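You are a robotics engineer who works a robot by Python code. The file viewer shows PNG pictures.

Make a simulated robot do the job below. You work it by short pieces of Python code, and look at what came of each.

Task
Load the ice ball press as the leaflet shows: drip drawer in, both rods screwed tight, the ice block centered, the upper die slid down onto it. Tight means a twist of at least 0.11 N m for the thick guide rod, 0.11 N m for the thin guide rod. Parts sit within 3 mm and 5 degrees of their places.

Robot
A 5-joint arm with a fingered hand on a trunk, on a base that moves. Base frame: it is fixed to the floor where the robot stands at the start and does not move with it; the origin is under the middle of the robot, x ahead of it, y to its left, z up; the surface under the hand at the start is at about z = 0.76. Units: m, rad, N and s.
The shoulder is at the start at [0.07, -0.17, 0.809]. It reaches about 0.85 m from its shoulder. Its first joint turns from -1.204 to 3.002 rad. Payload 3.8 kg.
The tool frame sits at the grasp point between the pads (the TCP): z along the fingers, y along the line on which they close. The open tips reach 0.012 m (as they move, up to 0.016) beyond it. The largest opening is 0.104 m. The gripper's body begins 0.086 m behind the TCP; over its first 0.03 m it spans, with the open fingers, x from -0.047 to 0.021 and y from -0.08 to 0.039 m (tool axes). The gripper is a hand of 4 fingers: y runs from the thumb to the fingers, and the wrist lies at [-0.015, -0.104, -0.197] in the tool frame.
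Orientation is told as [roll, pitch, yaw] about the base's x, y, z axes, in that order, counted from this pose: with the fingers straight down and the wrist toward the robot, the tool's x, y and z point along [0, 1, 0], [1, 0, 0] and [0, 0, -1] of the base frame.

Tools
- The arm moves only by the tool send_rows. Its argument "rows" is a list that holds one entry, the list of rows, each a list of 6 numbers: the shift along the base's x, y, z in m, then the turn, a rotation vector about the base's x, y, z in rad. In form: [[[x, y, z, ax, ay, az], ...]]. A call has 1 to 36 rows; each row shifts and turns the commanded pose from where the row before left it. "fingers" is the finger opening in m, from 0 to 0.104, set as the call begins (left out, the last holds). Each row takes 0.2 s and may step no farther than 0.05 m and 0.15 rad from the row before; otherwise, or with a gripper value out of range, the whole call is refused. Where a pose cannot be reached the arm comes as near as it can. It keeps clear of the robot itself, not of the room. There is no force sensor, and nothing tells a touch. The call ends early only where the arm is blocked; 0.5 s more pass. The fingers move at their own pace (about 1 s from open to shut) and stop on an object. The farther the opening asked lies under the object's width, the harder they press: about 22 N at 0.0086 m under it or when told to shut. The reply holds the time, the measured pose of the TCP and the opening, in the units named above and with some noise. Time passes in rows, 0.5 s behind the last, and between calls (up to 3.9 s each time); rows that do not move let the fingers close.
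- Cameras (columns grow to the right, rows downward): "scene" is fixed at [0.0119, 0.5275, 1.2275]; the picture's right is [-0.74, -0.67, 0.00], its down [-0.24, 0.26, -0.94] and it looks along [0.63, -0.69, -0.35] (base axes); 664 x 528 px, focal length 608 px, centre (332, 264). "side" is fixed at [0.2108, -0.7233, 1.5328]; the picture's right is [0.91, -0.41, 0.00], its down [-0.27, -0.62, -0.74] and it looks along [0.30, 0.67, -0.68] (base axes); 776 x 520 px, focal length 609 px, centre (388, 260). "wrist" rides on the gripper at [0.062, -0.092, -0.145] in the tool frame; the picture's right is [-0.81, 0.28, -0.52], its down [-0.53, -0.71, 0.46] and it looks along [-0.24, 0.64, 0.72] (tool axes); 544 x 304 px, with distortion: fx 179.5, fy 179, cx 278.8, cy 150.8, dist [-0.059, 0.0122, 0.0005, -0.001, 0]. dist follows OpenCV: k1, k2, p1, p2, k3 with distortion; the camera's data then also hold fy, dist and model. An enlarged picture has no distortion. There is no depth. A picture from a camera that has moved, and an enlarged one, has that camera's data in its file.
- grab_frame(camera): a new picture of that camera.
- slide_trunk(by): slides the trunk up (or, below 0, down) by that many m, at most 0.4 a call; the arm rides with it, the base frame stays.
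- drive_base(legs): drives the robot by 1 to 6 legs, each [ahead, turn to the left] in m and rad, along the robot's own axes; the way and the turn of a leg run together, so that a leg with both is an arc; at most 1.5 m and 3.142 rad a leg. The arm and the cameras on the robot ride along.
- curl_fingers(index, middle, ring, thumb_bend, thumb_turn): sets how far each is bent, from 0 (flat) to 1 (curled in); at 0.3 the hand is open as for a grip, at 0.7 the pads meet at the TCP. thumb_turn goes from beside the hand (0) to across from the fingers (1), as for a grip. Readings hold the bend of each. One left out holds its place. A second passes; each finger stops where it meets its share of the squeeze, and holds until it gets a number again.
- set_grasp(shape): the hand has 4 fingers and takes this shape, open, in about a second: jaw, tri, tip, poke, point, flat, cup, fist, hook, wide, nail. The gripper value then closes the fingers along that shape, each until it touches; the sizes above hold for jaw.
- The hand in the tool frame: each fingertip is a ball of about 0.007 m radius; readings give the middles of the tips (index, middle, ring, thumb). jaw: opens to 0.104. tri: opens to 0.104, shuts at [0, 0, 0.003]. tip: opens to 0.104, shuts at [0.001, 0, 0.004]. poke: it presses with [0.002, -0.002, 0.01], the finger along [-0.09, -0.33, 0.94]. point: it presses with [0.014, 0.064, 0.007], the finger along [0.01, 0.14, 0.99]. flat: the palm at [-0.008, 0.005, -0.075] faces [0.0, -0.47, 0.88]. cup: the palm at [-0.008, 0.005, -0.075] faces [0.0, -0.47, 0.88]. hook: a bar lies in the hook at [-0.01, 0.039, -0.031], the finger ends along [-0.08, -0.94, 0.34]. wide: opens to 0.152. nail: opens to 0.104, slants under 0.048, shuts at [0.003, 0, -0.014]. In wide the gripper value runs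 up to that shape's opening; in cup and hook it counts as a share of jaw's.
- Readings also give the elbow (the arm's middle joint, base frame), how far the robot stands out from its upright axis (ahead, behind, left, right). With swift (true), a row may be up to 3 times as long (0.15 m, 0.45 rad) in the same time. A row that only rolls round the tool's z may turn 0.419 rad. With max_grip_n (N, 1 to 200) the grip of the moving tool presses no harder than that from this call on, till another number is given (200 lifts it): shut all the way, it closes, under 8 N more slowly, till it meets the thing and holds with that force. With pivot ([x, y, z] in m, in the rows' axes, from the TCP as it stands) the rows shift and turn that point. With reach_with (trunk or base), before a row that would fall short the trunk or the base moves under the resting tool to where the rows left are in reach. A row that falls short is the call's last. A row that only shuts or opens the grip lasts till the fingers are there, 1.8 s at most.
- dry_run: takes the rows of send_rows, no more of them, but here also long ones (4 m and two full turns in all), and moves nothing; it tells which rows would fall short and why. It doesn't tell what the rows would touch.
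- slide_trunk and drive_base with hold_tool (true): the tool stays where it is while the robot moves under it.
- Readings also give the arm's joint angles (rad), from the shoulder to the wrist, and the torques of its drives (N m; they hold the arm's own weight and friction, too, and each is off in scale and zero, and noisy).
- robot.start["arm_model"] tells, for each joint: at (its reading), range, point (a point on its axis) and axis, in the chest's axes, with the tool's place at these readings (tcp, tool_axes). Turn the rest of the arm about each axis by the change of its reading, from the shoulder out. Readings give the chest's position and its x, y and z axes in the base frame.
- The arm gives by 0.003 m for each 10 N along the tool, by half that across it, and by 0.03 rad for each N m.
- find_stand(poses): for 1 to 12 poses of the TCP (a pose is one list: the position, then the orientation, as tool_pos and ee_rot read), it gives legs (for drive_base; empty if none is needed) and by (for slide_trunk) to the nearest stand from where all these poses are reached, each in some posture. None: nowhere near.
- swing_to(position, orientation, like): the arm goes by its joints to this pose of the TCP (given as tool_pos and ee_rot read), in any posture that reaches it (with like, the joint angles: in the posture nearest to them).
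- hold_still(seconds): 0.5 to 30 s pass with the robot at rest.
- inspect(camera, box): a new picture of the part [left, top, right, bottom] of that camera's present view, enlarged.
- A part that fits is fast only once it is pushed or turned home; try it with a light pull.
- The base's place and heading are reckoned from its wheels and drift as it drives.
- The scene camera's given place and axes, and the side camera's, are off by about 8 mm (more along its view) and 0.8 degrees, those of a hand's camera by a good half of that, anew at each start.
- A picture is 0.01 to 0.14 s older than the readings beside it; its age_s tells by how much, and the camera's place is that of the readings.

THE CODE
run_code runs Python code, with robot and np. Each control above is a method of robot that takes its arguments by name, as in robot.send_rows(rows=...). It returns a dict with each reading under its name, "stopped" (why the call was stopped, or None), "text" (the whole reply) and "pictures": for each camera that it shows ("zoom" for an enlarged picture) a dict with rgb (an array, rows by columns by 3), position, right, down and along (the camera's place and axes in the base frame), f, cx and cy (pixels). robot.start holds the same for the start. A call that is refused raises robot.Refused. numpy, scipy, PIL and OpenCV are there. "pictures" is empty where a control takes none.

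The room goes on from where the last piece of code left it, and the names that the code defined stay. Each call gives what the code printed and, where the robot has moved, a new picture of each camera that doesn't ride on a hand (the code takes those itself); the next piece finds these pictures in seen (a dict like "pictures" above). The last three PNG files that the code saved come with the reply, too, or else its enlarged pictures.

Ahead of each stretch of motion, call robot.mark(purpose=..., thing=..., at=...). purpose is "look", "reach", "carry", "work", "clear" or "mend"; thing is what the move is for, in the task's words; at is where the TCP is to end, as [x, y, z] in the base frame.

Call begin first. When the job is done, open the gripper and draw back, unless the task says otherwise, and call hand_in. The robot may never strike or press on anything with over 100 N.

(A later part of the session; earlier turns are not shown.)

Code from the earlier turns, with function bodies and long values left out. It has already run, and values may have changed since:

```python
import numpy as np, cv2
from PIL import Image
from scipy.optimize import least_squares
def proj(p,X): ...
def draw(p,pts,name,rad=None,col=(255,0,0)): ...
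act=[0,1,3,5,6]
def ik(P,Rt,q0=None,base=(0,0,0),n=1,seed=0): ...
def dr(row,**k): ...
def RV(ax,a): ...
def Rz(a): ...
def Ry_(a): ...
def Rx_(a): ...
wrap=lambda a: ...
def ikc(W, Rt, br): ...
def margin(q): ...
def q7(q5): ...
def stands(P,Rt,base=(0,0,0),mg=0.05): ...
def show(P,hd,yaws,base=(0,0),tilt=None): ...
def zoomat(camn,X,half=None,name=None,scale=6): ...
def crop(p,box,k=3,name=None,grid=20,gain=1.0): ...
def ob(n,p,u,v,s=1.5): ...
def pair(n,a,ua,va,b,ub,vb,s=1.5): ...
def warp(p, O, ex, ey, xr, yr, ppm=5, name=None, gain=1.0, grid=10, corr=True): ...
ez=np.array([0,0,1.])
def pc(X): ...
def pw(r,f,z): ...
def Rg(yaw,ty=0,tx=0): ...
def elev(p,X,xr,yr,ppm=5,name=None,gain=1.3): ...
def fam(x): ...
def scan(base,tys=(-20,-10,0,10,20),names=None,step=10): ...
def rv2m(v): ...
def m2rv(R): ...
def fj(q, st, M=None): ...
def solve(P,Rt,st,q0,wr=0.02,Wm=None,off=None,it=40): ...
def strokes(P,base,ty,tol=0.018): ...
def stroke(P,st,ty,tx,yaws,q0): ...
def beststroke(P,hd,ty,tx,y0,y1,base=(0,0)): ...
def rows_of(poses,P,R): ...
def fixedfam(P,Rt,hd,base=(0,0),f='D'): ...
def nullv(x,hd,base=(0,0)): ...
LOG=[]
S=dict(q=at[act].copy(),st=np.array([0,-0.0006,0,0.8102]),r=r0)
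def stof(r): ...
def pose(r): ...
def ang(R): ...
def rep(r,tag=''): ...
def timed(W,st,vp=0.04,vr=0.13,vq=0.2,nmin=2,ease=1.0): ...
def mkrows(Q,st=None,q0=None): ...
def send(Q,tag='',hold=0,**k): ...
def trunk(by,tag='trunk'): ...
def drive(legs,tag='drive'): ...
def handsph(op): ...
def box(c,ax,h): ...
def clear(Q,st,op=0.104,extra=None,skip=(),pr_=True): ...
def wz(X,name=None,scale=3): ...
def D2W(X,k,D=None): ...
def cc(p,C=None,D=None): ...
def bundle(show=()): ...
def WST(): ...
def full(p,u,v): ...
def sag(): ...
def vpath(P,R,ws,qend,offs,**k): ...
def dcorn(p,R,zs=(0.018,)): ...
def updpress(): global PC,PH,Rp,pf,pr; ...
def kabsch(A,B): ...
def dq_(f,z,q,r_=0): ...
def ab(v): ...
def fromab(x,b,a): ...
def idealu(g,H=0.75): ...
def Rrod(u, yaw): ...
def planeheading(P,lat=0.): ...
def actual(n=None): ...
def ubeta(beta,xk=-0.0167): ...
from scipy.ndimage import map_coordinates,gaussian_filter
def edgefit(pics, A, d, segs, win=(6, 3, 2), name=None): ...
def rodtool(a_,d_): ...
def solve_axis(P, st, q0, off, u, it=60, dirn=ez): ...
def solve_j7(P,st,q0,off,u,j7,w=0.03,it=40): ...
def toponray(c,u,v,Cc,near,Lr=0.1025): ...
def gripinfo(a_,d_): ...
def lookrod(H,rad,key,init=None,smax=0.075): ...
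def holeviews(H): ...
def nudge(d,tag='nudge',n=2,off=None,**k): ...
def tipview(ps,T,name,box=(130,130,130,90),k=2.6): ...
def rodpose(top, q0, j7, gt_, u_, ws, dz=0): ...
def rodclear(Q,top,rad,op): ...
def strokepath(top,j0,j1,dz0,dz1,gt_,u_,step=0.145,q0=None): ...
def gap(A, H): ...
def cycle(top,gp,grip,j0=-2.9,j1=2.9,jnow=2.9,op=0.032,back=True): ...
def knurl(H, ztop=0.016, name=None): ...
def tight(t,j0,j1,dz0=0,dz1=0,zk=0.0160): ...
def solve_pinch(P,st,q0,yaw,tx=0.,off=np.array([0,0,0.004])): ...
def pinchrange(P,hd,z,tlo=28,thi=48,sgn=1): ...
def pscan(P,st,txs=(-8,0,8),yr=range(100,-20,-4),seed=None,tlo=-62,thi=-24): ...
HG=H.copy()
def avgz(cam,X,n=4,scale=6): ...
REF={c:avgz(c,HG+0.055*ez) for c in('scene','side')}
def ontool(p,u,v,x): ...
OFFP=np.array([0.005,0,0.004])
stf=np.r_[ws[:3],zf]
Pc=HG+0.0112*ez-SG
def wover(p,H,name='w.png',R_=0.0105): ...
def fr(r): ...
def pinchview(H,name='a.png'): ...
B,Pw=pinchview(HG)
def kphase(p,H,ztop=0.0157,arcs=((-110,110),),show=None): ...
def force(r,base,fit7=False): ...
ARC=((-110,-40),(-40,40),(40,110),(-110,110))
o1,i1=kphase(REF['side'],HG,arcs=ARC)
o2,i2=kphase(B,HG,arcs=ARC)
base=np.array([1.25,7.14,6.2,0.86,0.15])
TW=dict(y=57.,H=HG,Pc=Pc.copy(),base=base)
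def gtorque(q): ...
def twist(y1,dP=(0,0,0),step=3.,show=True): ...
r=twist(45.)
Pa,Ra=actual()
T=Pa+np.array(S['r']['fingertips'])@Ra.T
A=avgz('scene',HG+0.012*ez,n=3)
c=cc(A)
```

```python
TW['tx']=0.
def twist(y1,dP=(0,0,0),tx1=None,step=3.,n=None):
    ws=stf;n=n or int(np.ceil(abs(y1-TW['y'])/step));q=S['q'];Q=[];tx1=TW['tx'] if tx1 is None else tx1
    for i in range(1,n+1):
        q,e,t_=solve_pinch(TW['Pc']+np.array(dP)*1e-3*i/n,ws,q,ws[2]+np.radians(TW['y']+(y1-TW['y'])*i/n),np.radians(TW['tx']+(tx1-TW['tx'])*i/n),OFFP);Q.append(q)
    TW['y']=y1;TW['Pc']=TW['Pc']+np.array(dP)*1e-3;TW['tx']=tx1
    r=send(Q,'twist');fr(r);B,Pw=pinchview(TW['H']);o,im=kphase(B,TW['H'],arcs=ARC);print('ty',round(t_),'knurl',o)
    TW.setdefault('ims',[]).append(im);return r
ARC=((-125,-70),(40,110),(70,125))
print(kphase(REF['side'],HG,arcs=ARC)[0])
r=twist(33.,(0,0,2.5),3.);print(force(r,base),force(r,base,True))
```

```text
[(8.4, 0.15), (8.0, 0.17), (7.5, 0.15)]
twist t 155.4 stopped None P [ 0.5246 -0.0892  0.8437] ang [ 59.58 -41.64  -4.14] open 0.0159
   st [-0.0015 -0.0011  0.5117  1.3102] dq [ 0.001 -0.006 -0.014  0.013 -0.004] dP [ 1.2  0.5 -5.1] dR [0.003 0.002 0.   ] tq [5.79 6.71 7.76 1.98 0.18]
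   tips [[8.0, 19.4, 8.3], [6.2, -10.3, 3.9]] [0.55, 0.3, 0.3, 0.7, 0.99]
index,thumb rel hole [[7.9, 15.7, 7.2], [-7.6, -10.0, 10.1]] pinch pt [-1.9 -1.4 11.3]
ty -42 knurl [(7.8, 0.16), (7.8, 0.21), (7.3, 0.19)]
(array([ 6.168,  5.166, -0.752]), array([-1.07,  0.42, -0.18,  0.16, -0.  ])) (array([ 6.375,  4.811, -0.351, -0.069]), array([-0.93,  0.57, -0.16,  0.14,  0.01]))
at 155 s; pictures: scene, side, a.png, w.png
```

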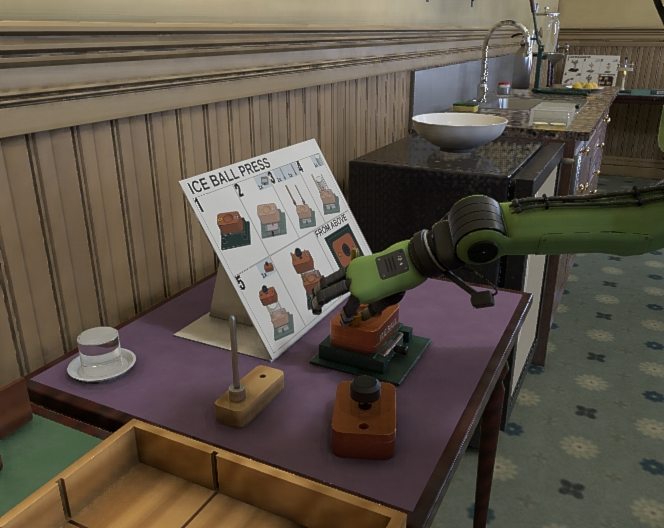

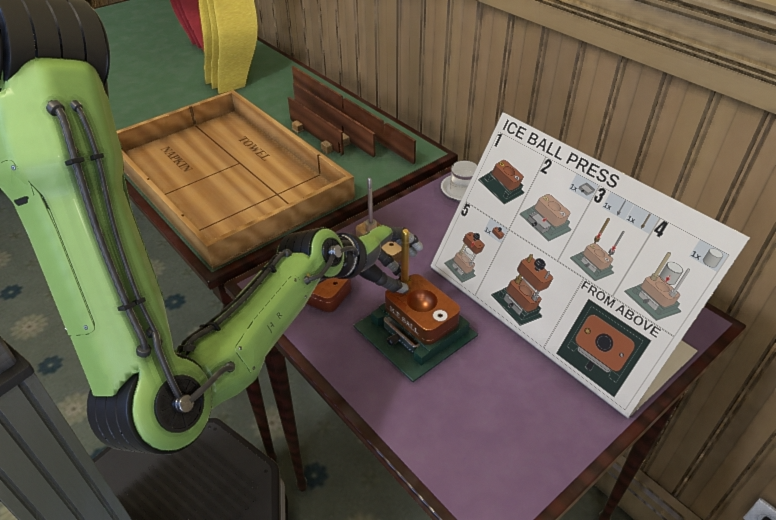

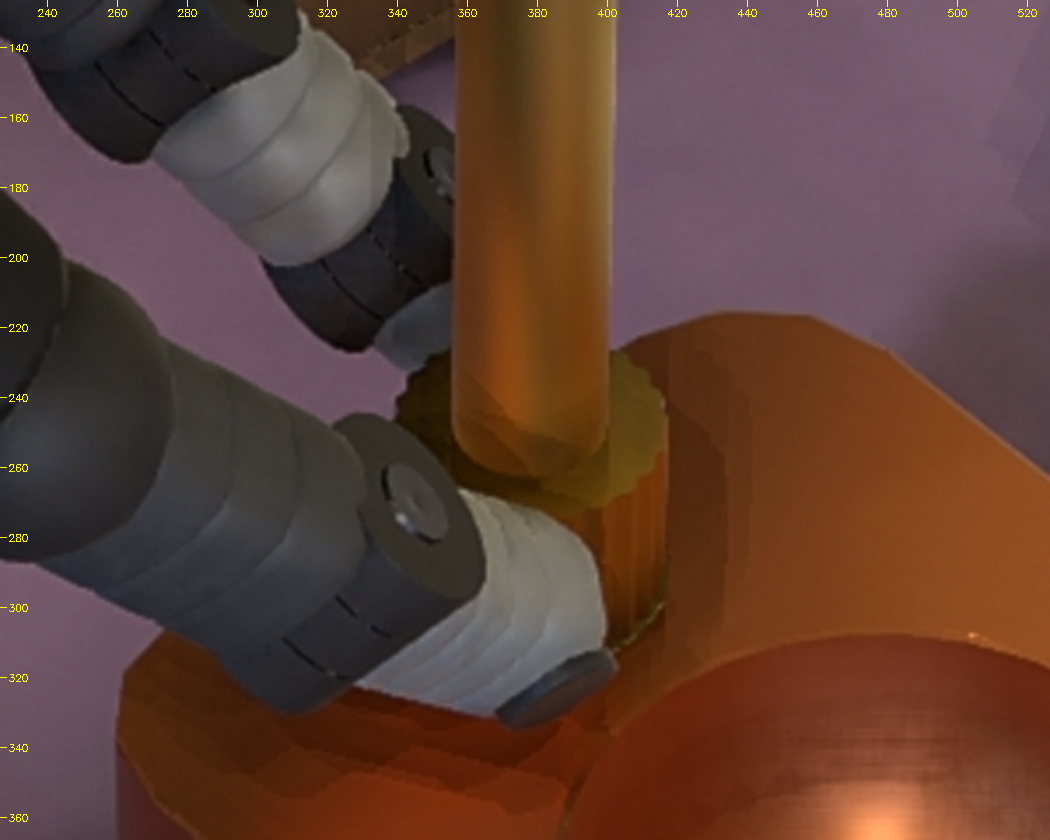

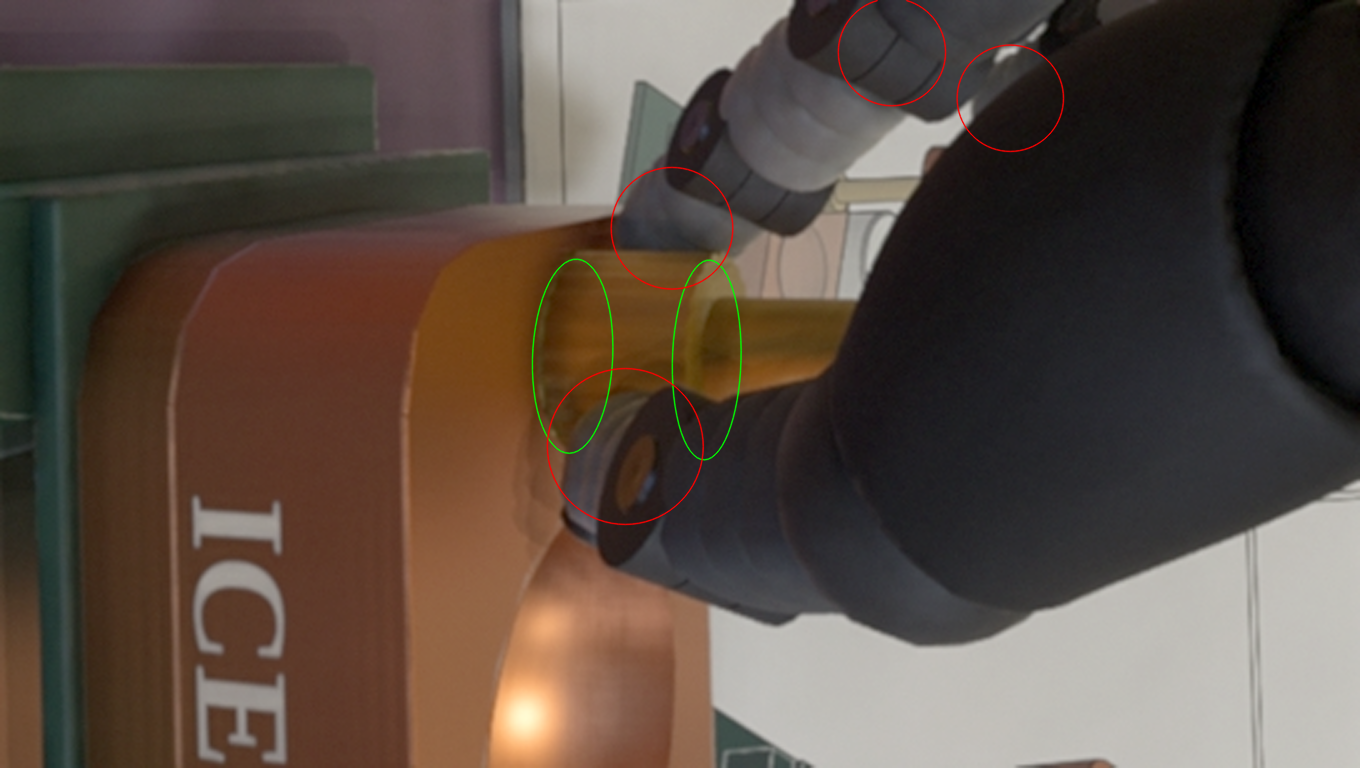

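```python
from scipy.optimize import nnls
def gfeat(q):
    p,R,J,ps=fj(q,(0,0,0,1.));ax=J[3:].T;F=[]
    pts=[(1,(ps[1]+ps[2])/2),(1,ps[2]),(2,(ps[2]+ps[3])/2),(2,ps[3]),(4,p+R@[-0.015,-0.07,-0.15]),(4,p+R@[-0.01,0,-0.06]),(4,p+R@[0.062,-0.092,-0.145]),(4,p)]
    for k,c in pts:F.append([9.81*np.cross(ax[j],c-ps[j])[2] if j<=k else 0 for j in range(5)])
    return np.array(F).T
free=[i for i,(t,r,q) in enumerate(LOG) if i<=8 or i in(16,18,19,20,21,37,41,43,45,52,53,54,55,56,57,58)]
FQ=[np.array(LOG[i][1]['joint angles'])[act] for i in free];FT=np.array([np.array(LOG[i][1]['joint torques'])[act] for i in free]);FF=np.array([gfeat(q) for q in FQ]);sg=np.array([0.8,0.5,0.35,0.18,0.05])
def gres(x): return np.r_[(((FF@x[:8])*x[8:13]+x[13:18]-FT)/sg).ravel(),(x[8:13]-1)/0.04,x[13:18]/sg/0.7]
gs=least_squares(gres,np.r_[[0.5]*8,[1]*5,[0]*5],bounds=(np.r_[[0]*8,[0.5]*5,[-9]*5],np.r_[[9]*8,[2]*5,[9]*5]),loss='soft_l1');GX=gs.x;print(GX.round(2))
for i,f,t in zip(free,FF,FT):print(i,LOG[i][0],(t-((f@GX[:8])*GX[8:13]+GX[13:18])).round(2))
def grav(r): return (gfeat(np.array(r['joint angles'])[act])@GX[:8])*GX[8:13]+GX[13:18]
for t,r_,q in LOG[-5:]:print(t,force(r_,grav(r_)),force(r_,grav(r_),True)[0],r_['chest position'])
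```

```text
[ 5.15  0.    0.    1.42  0.    0.68  0.03  0.    1.01  0.98  1.01  1.    1.   -0.12  0.73  0.44 -0.1   0.1 ]
0 trunk [-0.43  0.08  0.67 -0.   -0.01]
1 trunk [ 0.84 -0.16  0.18 -0.02  0.01]
2 drive [-0.21  0.3   0.78 -0.07  0.07]
3 tri [ 0.61 -0.41  0.16  0.05 -0.01]
4 pre [-0.12  0.11  0.43 -0.05 -0.04]
5 wait [-0.04  0.07  0.04  0.04 -0.01]
6 trunk [ 0.03  0.33  0.45 -0.09 -0.02]
7 over [ 0.35 -0.44 -0.26  0.14 -0.02]
8 down [-0.78 -1.06 -0.29  0.39  0.  ]
16 curl [ 0.01  0.13 -0.04 -0.03 -0.01]
18 to rod [-0.53  0.63  0.09 -0.13  0.  ]
19 curl [ 0.15 -0.22  0.05 -0.04  0.  ]
20 drive [-0.06  0.53  0.23 -0.07 -0.08]
21 down [ 0.56 -0.17 -0.37  0.07  0.01]
37 rewind [-0.06 -0.54  0.01 -0.12  0.02]
41 back [-0.29  0.38 -0.29  0.04 -0.07]
43 back [-0.16  0.88  0.22 -0.12 -0.03]
45 back [ 0.62  0.61 -0.31 -0.    0.02]
52 open [-0.31 -0.5   0.1  -0.03  0.03]
53 lean [-0.33  0.36 -0.34  0.03  0.02]
54 tip [ 0.17 -0.02 -0.09 -0.01  0.01]
55 drive [-0.62  0.33 -0.25  0.08  0.04]
56 preshape [-0.01  0.04  0.   -0.03  0.05]
57 start of twist [ 0.19 -0.21  0.23 -0.06  0.08]
58 trunk [ 0.3  -0.23 -0.24  0.11  0.01]
trunk (array([ 1.184,  1.232, -1.057]), array([ 0.11,  0.1 ,  0.24, -0.08,  0.01])) [ 1.755  2.535 -2.691  0.212] [0.0006, -0.0004, 1.3088]
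pinch (array([ 2.046, 10.847, -2.667]), array([-0.02,  0.14, -0.01,  0.01,  0.01])) [ 2.236 11.284 -3.219  0.071] [-0.0001, -0.0026, 1.3099]
pinch2 (array([ 2.263, 11.887, -4.209]), array([ 0.12,  0.18,  0.27, -0.09,  0.02])) [ 2.996 13.576 -6.335  0.274] [-0.0003, -0.0029, 1.3099]
twist (array([ 2.968,  7.236, -3.968]), array([-0.09,  0.05, -0.03,  0.02,  0.  ])) [ 2.974  7.194 -3.914 -0.008] [-0.0002, -0.0021, 1.3099]
twist (array([ 6.396,  5.976, -1.762]), array([-0.08,  0.1 , -0.02,  0.01,  0.01])) [ 6.351  6.053 -1.849  0.015] [-0.0015, -0.0011, 1.3102]
at 155 s; pictures: none, as the robot has not moved
```

```python
def report(r,H,who=3,Rc=0.0105):
    F,res=force(r,grav(r));Pa,Ra=actual();T=Pa+Ra@np.array(r['fingertips'])[who]-H;az=np.arctan2(T[1],T[0]);n=np.array([np.cos(az),np.sin(az),0]);t=np.array([n[1],-n[0],0])
    print('   F',F.round(1),'res',res,'az',round(np.degrees(az)),'dist',round(1000*np.hypot(*T[:2]),1),'h',round(1000*T[2],1),'N',round(-F@n,1),'Ft',round(F@t,1),'twist',round(F@t*Rc,3),'mast',np.round(1000*np.array(r['chest position'][:2]),1))
r=robot.curl_fingers(index=0.42);rep(r,'index off');fr(r);report(r,HG)
yv=np.array([np.cos(stf[2]+np.radians(33)),np.sin(stf[2]+np.radians(33)),0]);hv=np.array([yv[1],-yv[0],0])
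r=twist(33.,2*yv-5*hv,n=3);report(r,HG)
```

```text
index off t 156.5 stopped None P [ 0.5264 -0.0891  0.8456] ang [ 59.29 -41.81  -4.23] open 0.0408
   st [-0.0009  0.0002  0.5119  1.3107] dq [ 0.009 -0.009 -0.016  0.008 -0.008] dP [ 2.3 -0.8 -3.7] dR [ 0.002 -0.001 -0.004] tq [4.21 6.76 6.84 1.34 0.2 ]
   tips [[7.6, 40.8, 7.2], [5.7, -14.4, 3.3]] [0.41, 0.3, 0.3, 0.68, 0.98]
   F [ 4.   3.9 -2.5] res [-0.12 -0.09 -0.02  0.02 -0.01] az -120 dist 15.5 h 12.5 N 5.4 Ft -1.5 twist -0.016 mast [-0.9  0.2]
twist t 157.3 stopped None P [ 0.523  -0.084   0.8454] ang [ 59.57 -41.7   -4.07] open 0.0418
   st [-0.0006  0.      0.5117  1.3107] dq [ 0.008 -0.006 -0.015  0.009 -0.008] dP [ 2.1  0.5 -3.8] dR [-0.    -0.002 -0.001] tq [3.   5.83 7.55 1.2  0.2 ]
   tips [[8.8, 40.8, 7.4], [5.5, -15.3, 4.5]] [0.41, 0.3, 0.3, 0.68, 0.98]
index,thumb rel hole [[15.4, 40.3, 10.1], [-10.7, -9.6, 11.5]] pinch pt [-3.4  3.8 13. ]
ty -42 knurl [(8.3, 0.07), (7.7, 0.22), (7.3, 0.18)]
   F [-0.5  3.1  0.3] res [-0.04  0.36 -0.01  0.    0.03] az -138 dist 14.3 h 11.5 N 1.7 Ft 2.6 twist 0.027 mast [-0.6  0. ]
at 157 s; pictures: scene, side, a.png, w.png
```

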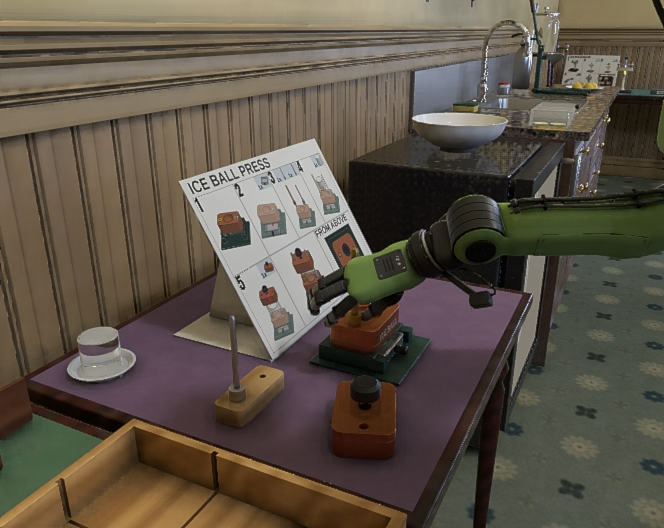

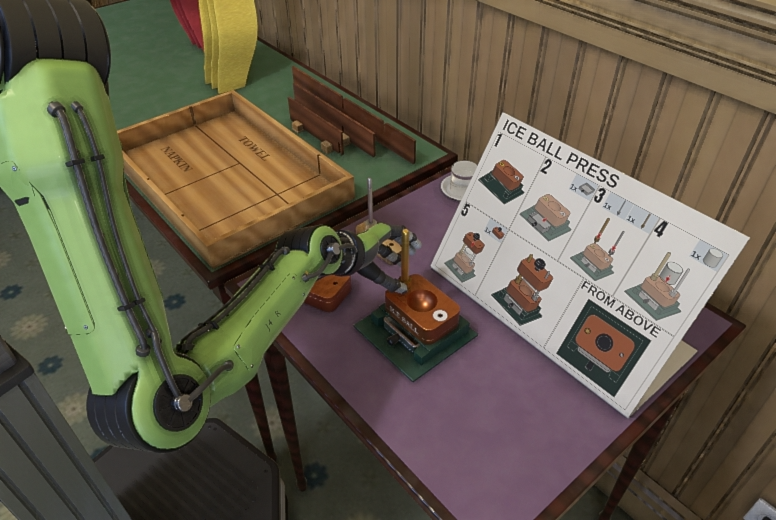

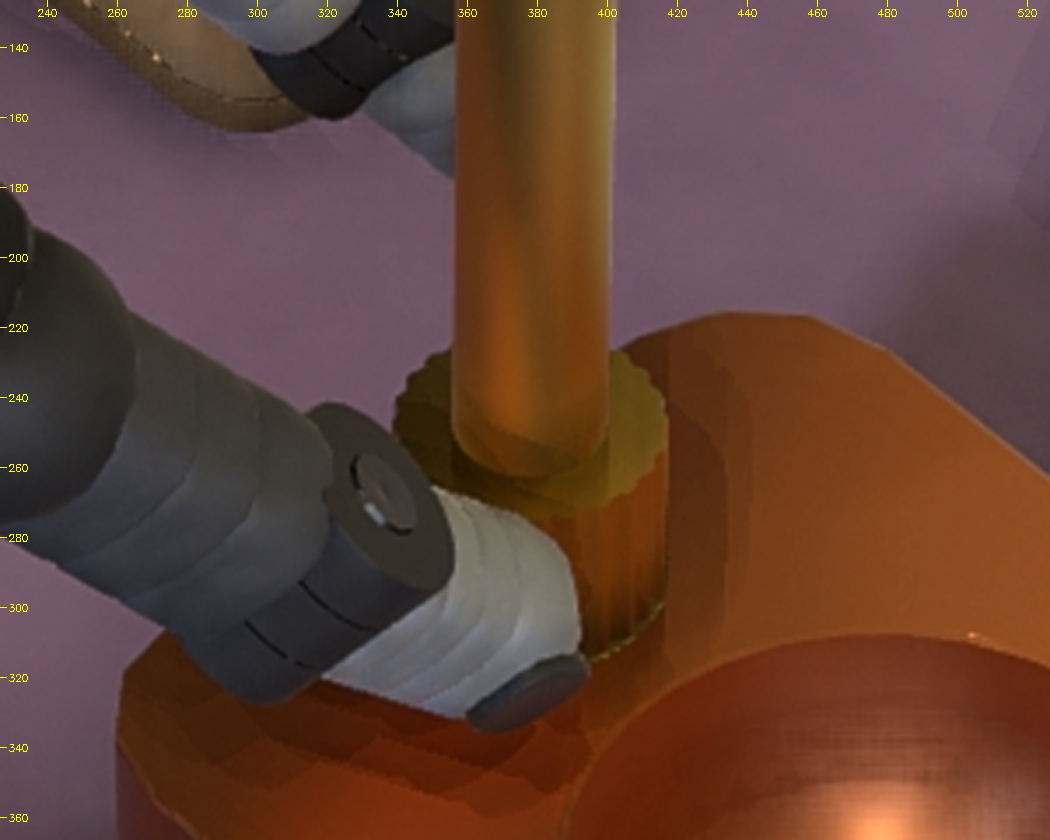

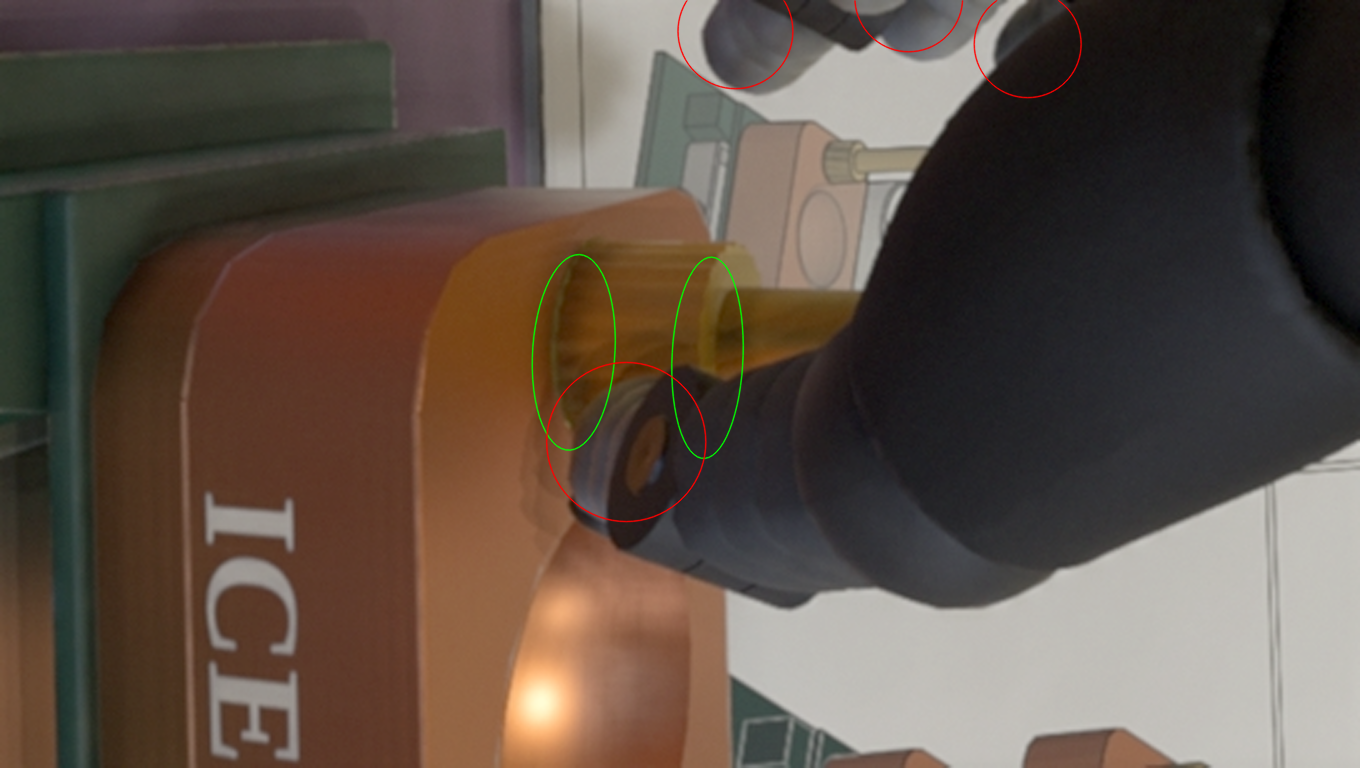

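```python
r=robot.curl_fingers(thumb_bend=0.80);rep(r,'thumb on');fr(r);report(r,HG)
B,Pw=pinchview(HG);print(kphase(B,HG,arcs=ARC)[0])
```

```text
thumb on t 158.2 stopped None P [ 0.5214 -0.0888  0.8438] ang [ 59.82 -41.55  -3.45] open 0.0361
   st [-0.0009 -0.0022  0.5109  1.3111] dq [ 0.004 -0.005 -0.015  0.004 -0.006] dP [ 0.9 -1.7 -5.8] dR [-0.006  0.004 -0.003] tq [6.97 5.64 9.51 3.23 0.38]
   tips [[8.8, 40.8, 7.4], [4.1, -9.4, 4.1]] [0.41, 0.3, 0.3, 0.72, 0.99]
   F [ 7.4 12.5 -2. ] res [ 0.55 -0.31  0.09 -0.08 -0.01] az -133 dist 13.1 h 11.5 N 14.2 Ft 3.1 twist 0.033 mast [-0.9 -2.2]
index,thumb rel hole [[13.8, 35.4, 8.2], [-8.9, -9.6, 11.5]] pinch pt [-5.1 -1.  11.4]
[(8.6, 0.11), (8.0, 0.22), (7.3, 0.19)]
at 158 s; pictures: scene, side, a.png, w.png
```

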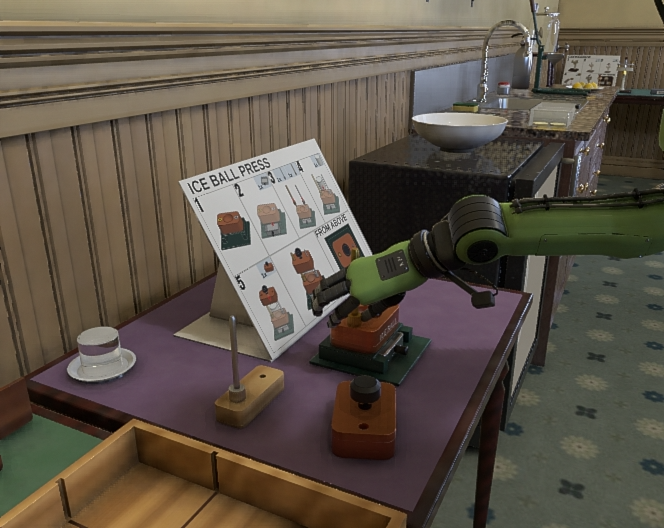

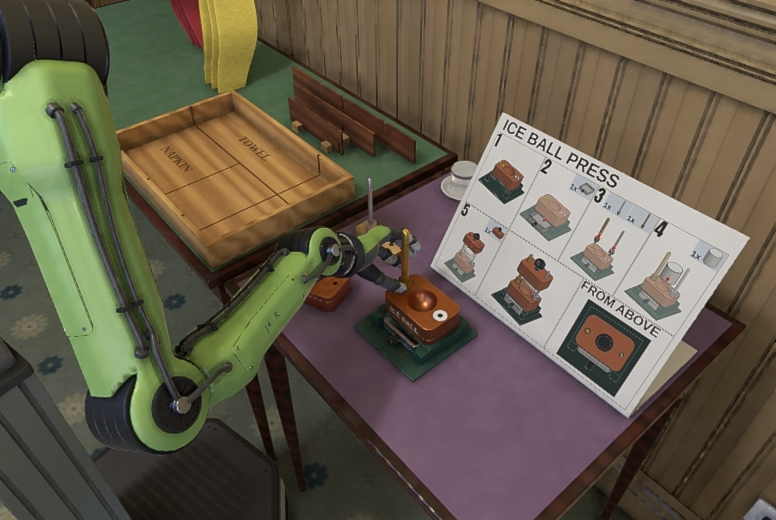

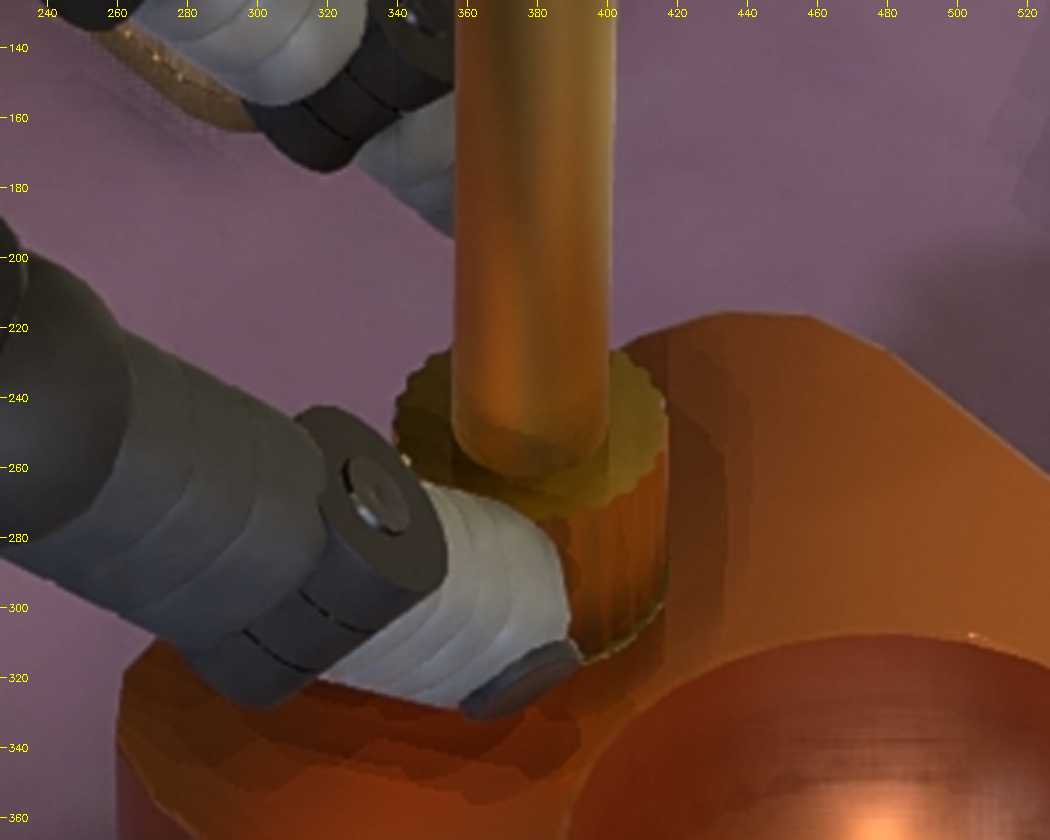

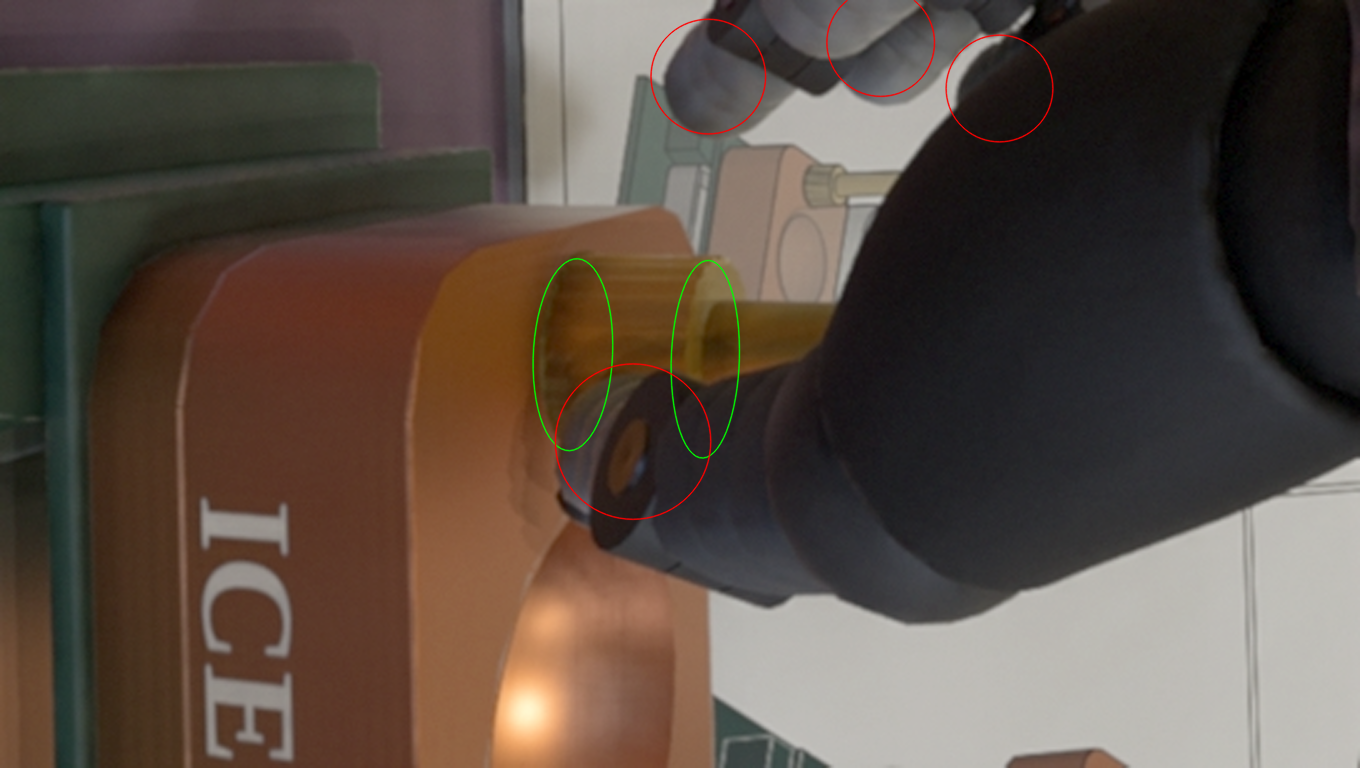

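```python
def nt(az):
    a=np.radians(az);n=np.array([np.cos(a),np.sin(a),0]);return n,np.array([n[1],-n[0],0])
n_,t_=nt(-134)
r=twist(33.,4*t_-1.5*n_,n=3);report(r,HG)
```

```text
twist t 159.1 stopped None P [ 0.5182 -0.0858  0.8435] ang [ 59.73 -41.37  -3.51] open 0.0377
   st [-0.0006 -0.0026  0.5115  1.3111] dq [ 0.002 -0.001 -0.015  0.004 -0.004] dP [-0.8 -2.4 -6.1] dR [-0.005  0.005 -0.004] tq [ 7.61  4.2  10.53  3.57  0.46]
   tips [[8.8, 40.8, 7.4], [4.2, -11.6, 3.4]] [0.41, 0.3, 0.3, 0.72, 0.99]
index,thumb rel hole [[10.7, 38.4, 8.0], [-13.7, -8.3, 11.6]] pinch pt [-8.3  2.1 11.2]
ty -42 knurl [(7.4, 0.11), (7.8, 0.22), (7.1, 0.19)]
   F [ 5.9 15.2 -1.3] res [ 0.15  0.2   0.02 -0.02  0.02] az -149 dist 16.0 h 11.6 N 12.9 Ft 9.9 twist 0.104 mast [-0.6 -2.6]
at 159 s; pictures: scene, side, a.png, w.png
```

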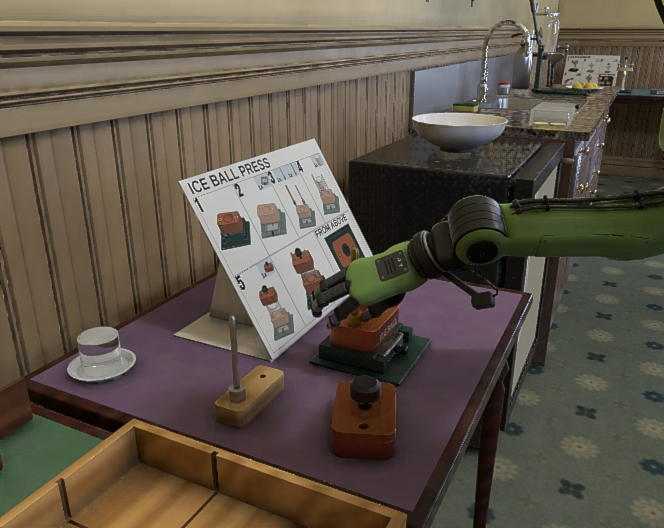

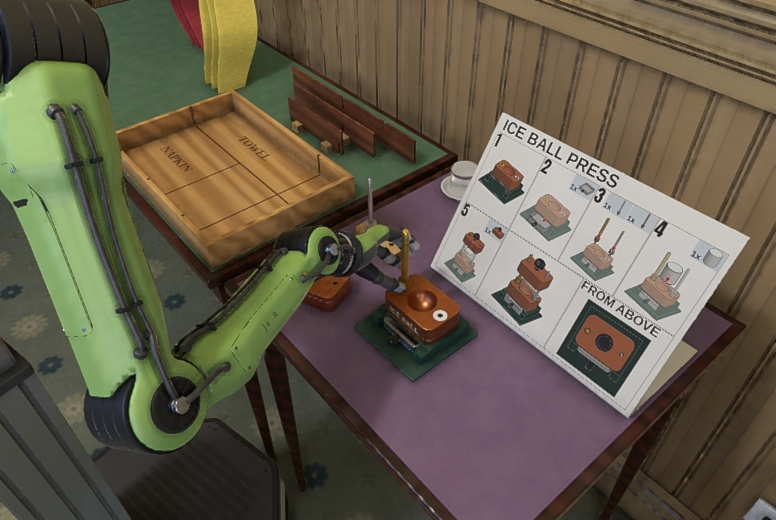

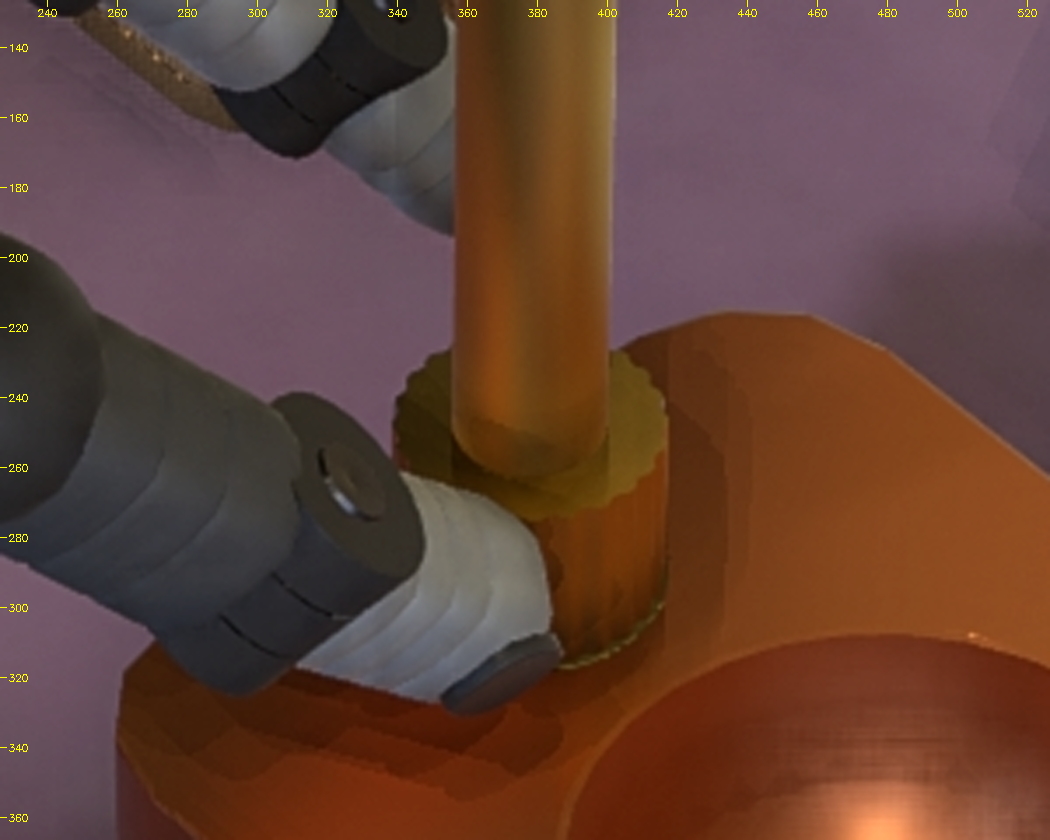

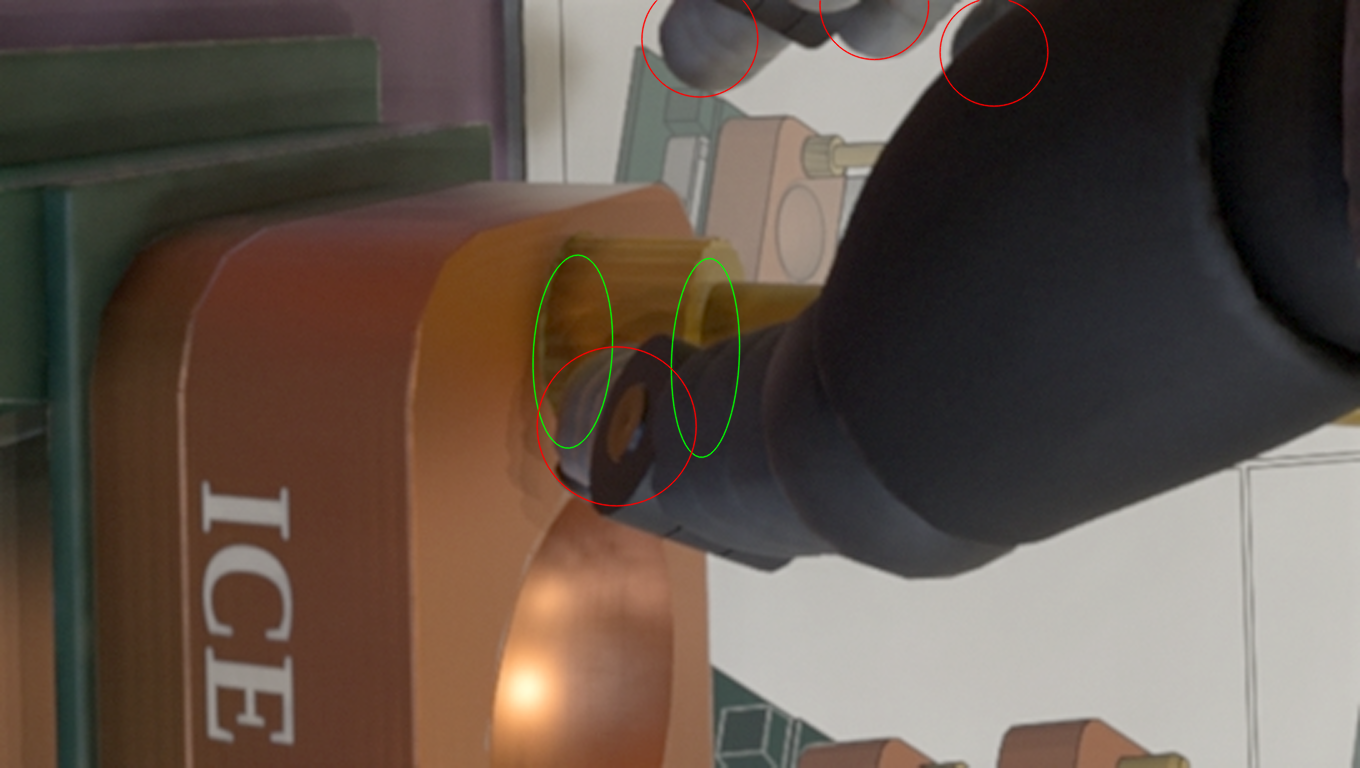

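```python
Bprev=avgz('side',HG+0.012*ez,n=3)
n_,t_=nt(-146)
r=twist(33.,2*t_-5*n_+np.array([0,0,0.5]),n=3);report(r,HG)
```

```text
twist t 160.2 stopped None P [ 0.5223 -0.0827  0.8444] ang [ 59.65 -41.6   -3.45] open 0.0417
   st [-0.0016 -0.0035  0.5114  1.3099] dq [ 0.001  0.001 -0.013 -0.003 -0.   ] dP [ 1.3 -2.9 -4.6] dR [-0.005  0.007 -0.006] tq [ 9.92  4.98 11.05  4.1   0.5 ]
   tips [[8.8, 40.8, 7.4], [4.3, -15.0, 5.3]] [0.41, 0.3, 0.3, 0.69, 0.99]
index,thumb rel hole [[14.9, 41.4, 8.8], [-10.1, -8.7, 10.9]] pinch pt [-4.2  5.1 12. ]
ty -42 knurl [(8.5, 0.09), (7.8, 0.2), (7.5, 0.16)]
   F [ 9.6 16.9 -1.5] res [-0.15 -0.53 -0.01  0.03 -0.05] az -139 dist 13.3 h 10.9 N 18.3 Ft 6.5 twist 0.069 mast [-1.6 -3.5]
at 160 s; pictures: scene, side, a.png, w.png
```

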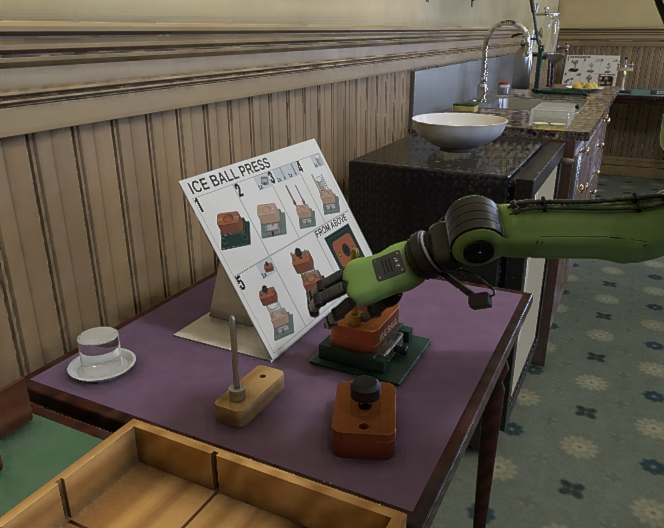

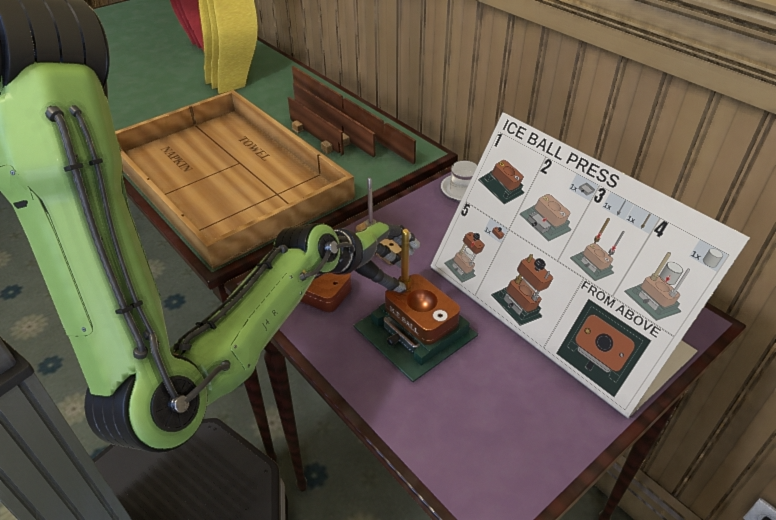

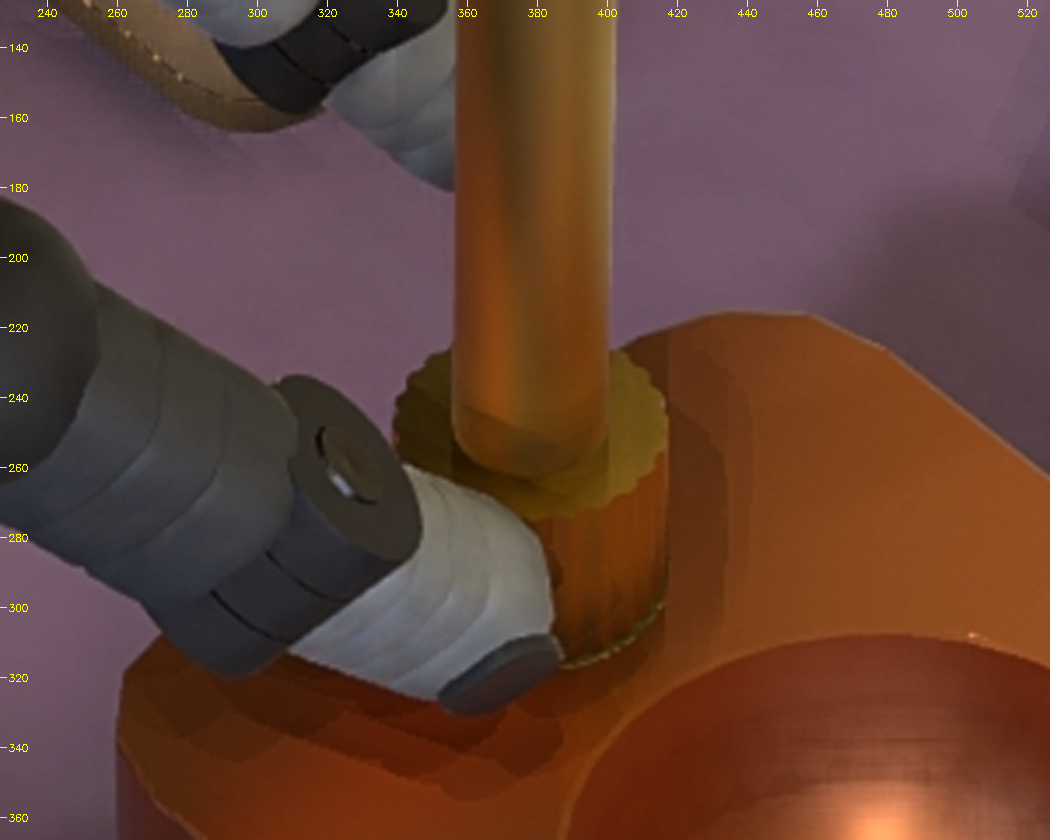

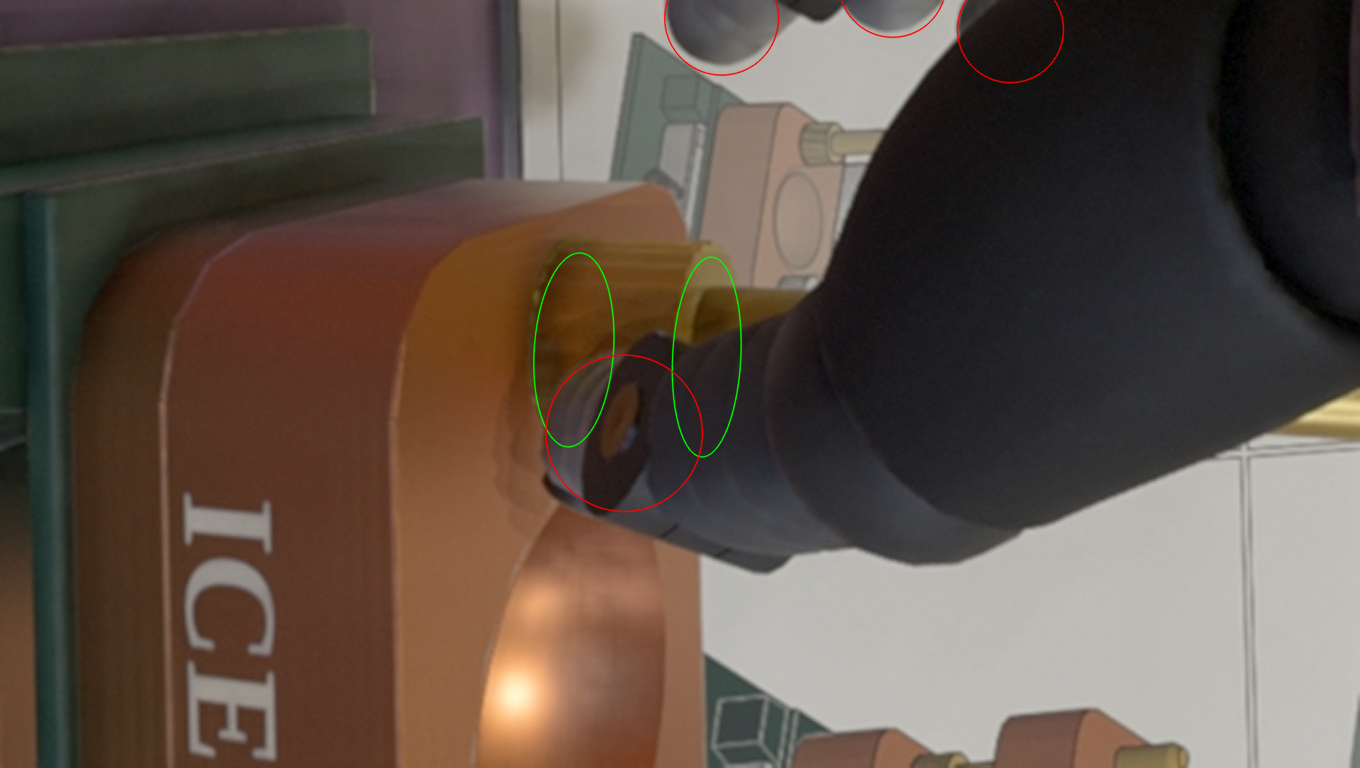

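```python
n_,t_=nt(-148)
r=twist(33.,4*t_-1.5*n_,n=3);report(r,HG)
```

```text
twist t 161.2 stopped None P [ 0.5199 -0.0754  0.8455] ang [ 59.71 -41.43  -3.36] open 0.0398
   st [-0.0023 -0.0012  0.5122  1.3097] dq [ 0.002 -0.002 -0.009 -0.008  0.001] dP [ 0.5 -2.4 -3.3] dR [-0.005  0.009 -0.007] tq [10.48  5.81  9.38  3.63  0.06]
   tips [[8.8, 40.8, 7.4], [9.5, -14.3, 4.6]] [0.41, 0.3, 0.3, 0.71, 0.97]
index,thumb rel hole [[12.5, 48.7, 9.9], [-15.9, 1.4, 9.1]] pinch pt [-6.5 12.4 13.2]
ty -42 knurl [(8.4, 0.18), (7.8, 0.2), (7.5, 0.17)]
   F [15.2 10.8 -1.9] res [ 0.14  0.84  0.01 -0.03  0.07] az 175 dist 15.9 h 9.1 N 14.2 Ft 12.1 twist 0.127 mast [-2.3 -1.2]
at 161 s; pictures: scene, side, a.png, w.png
```

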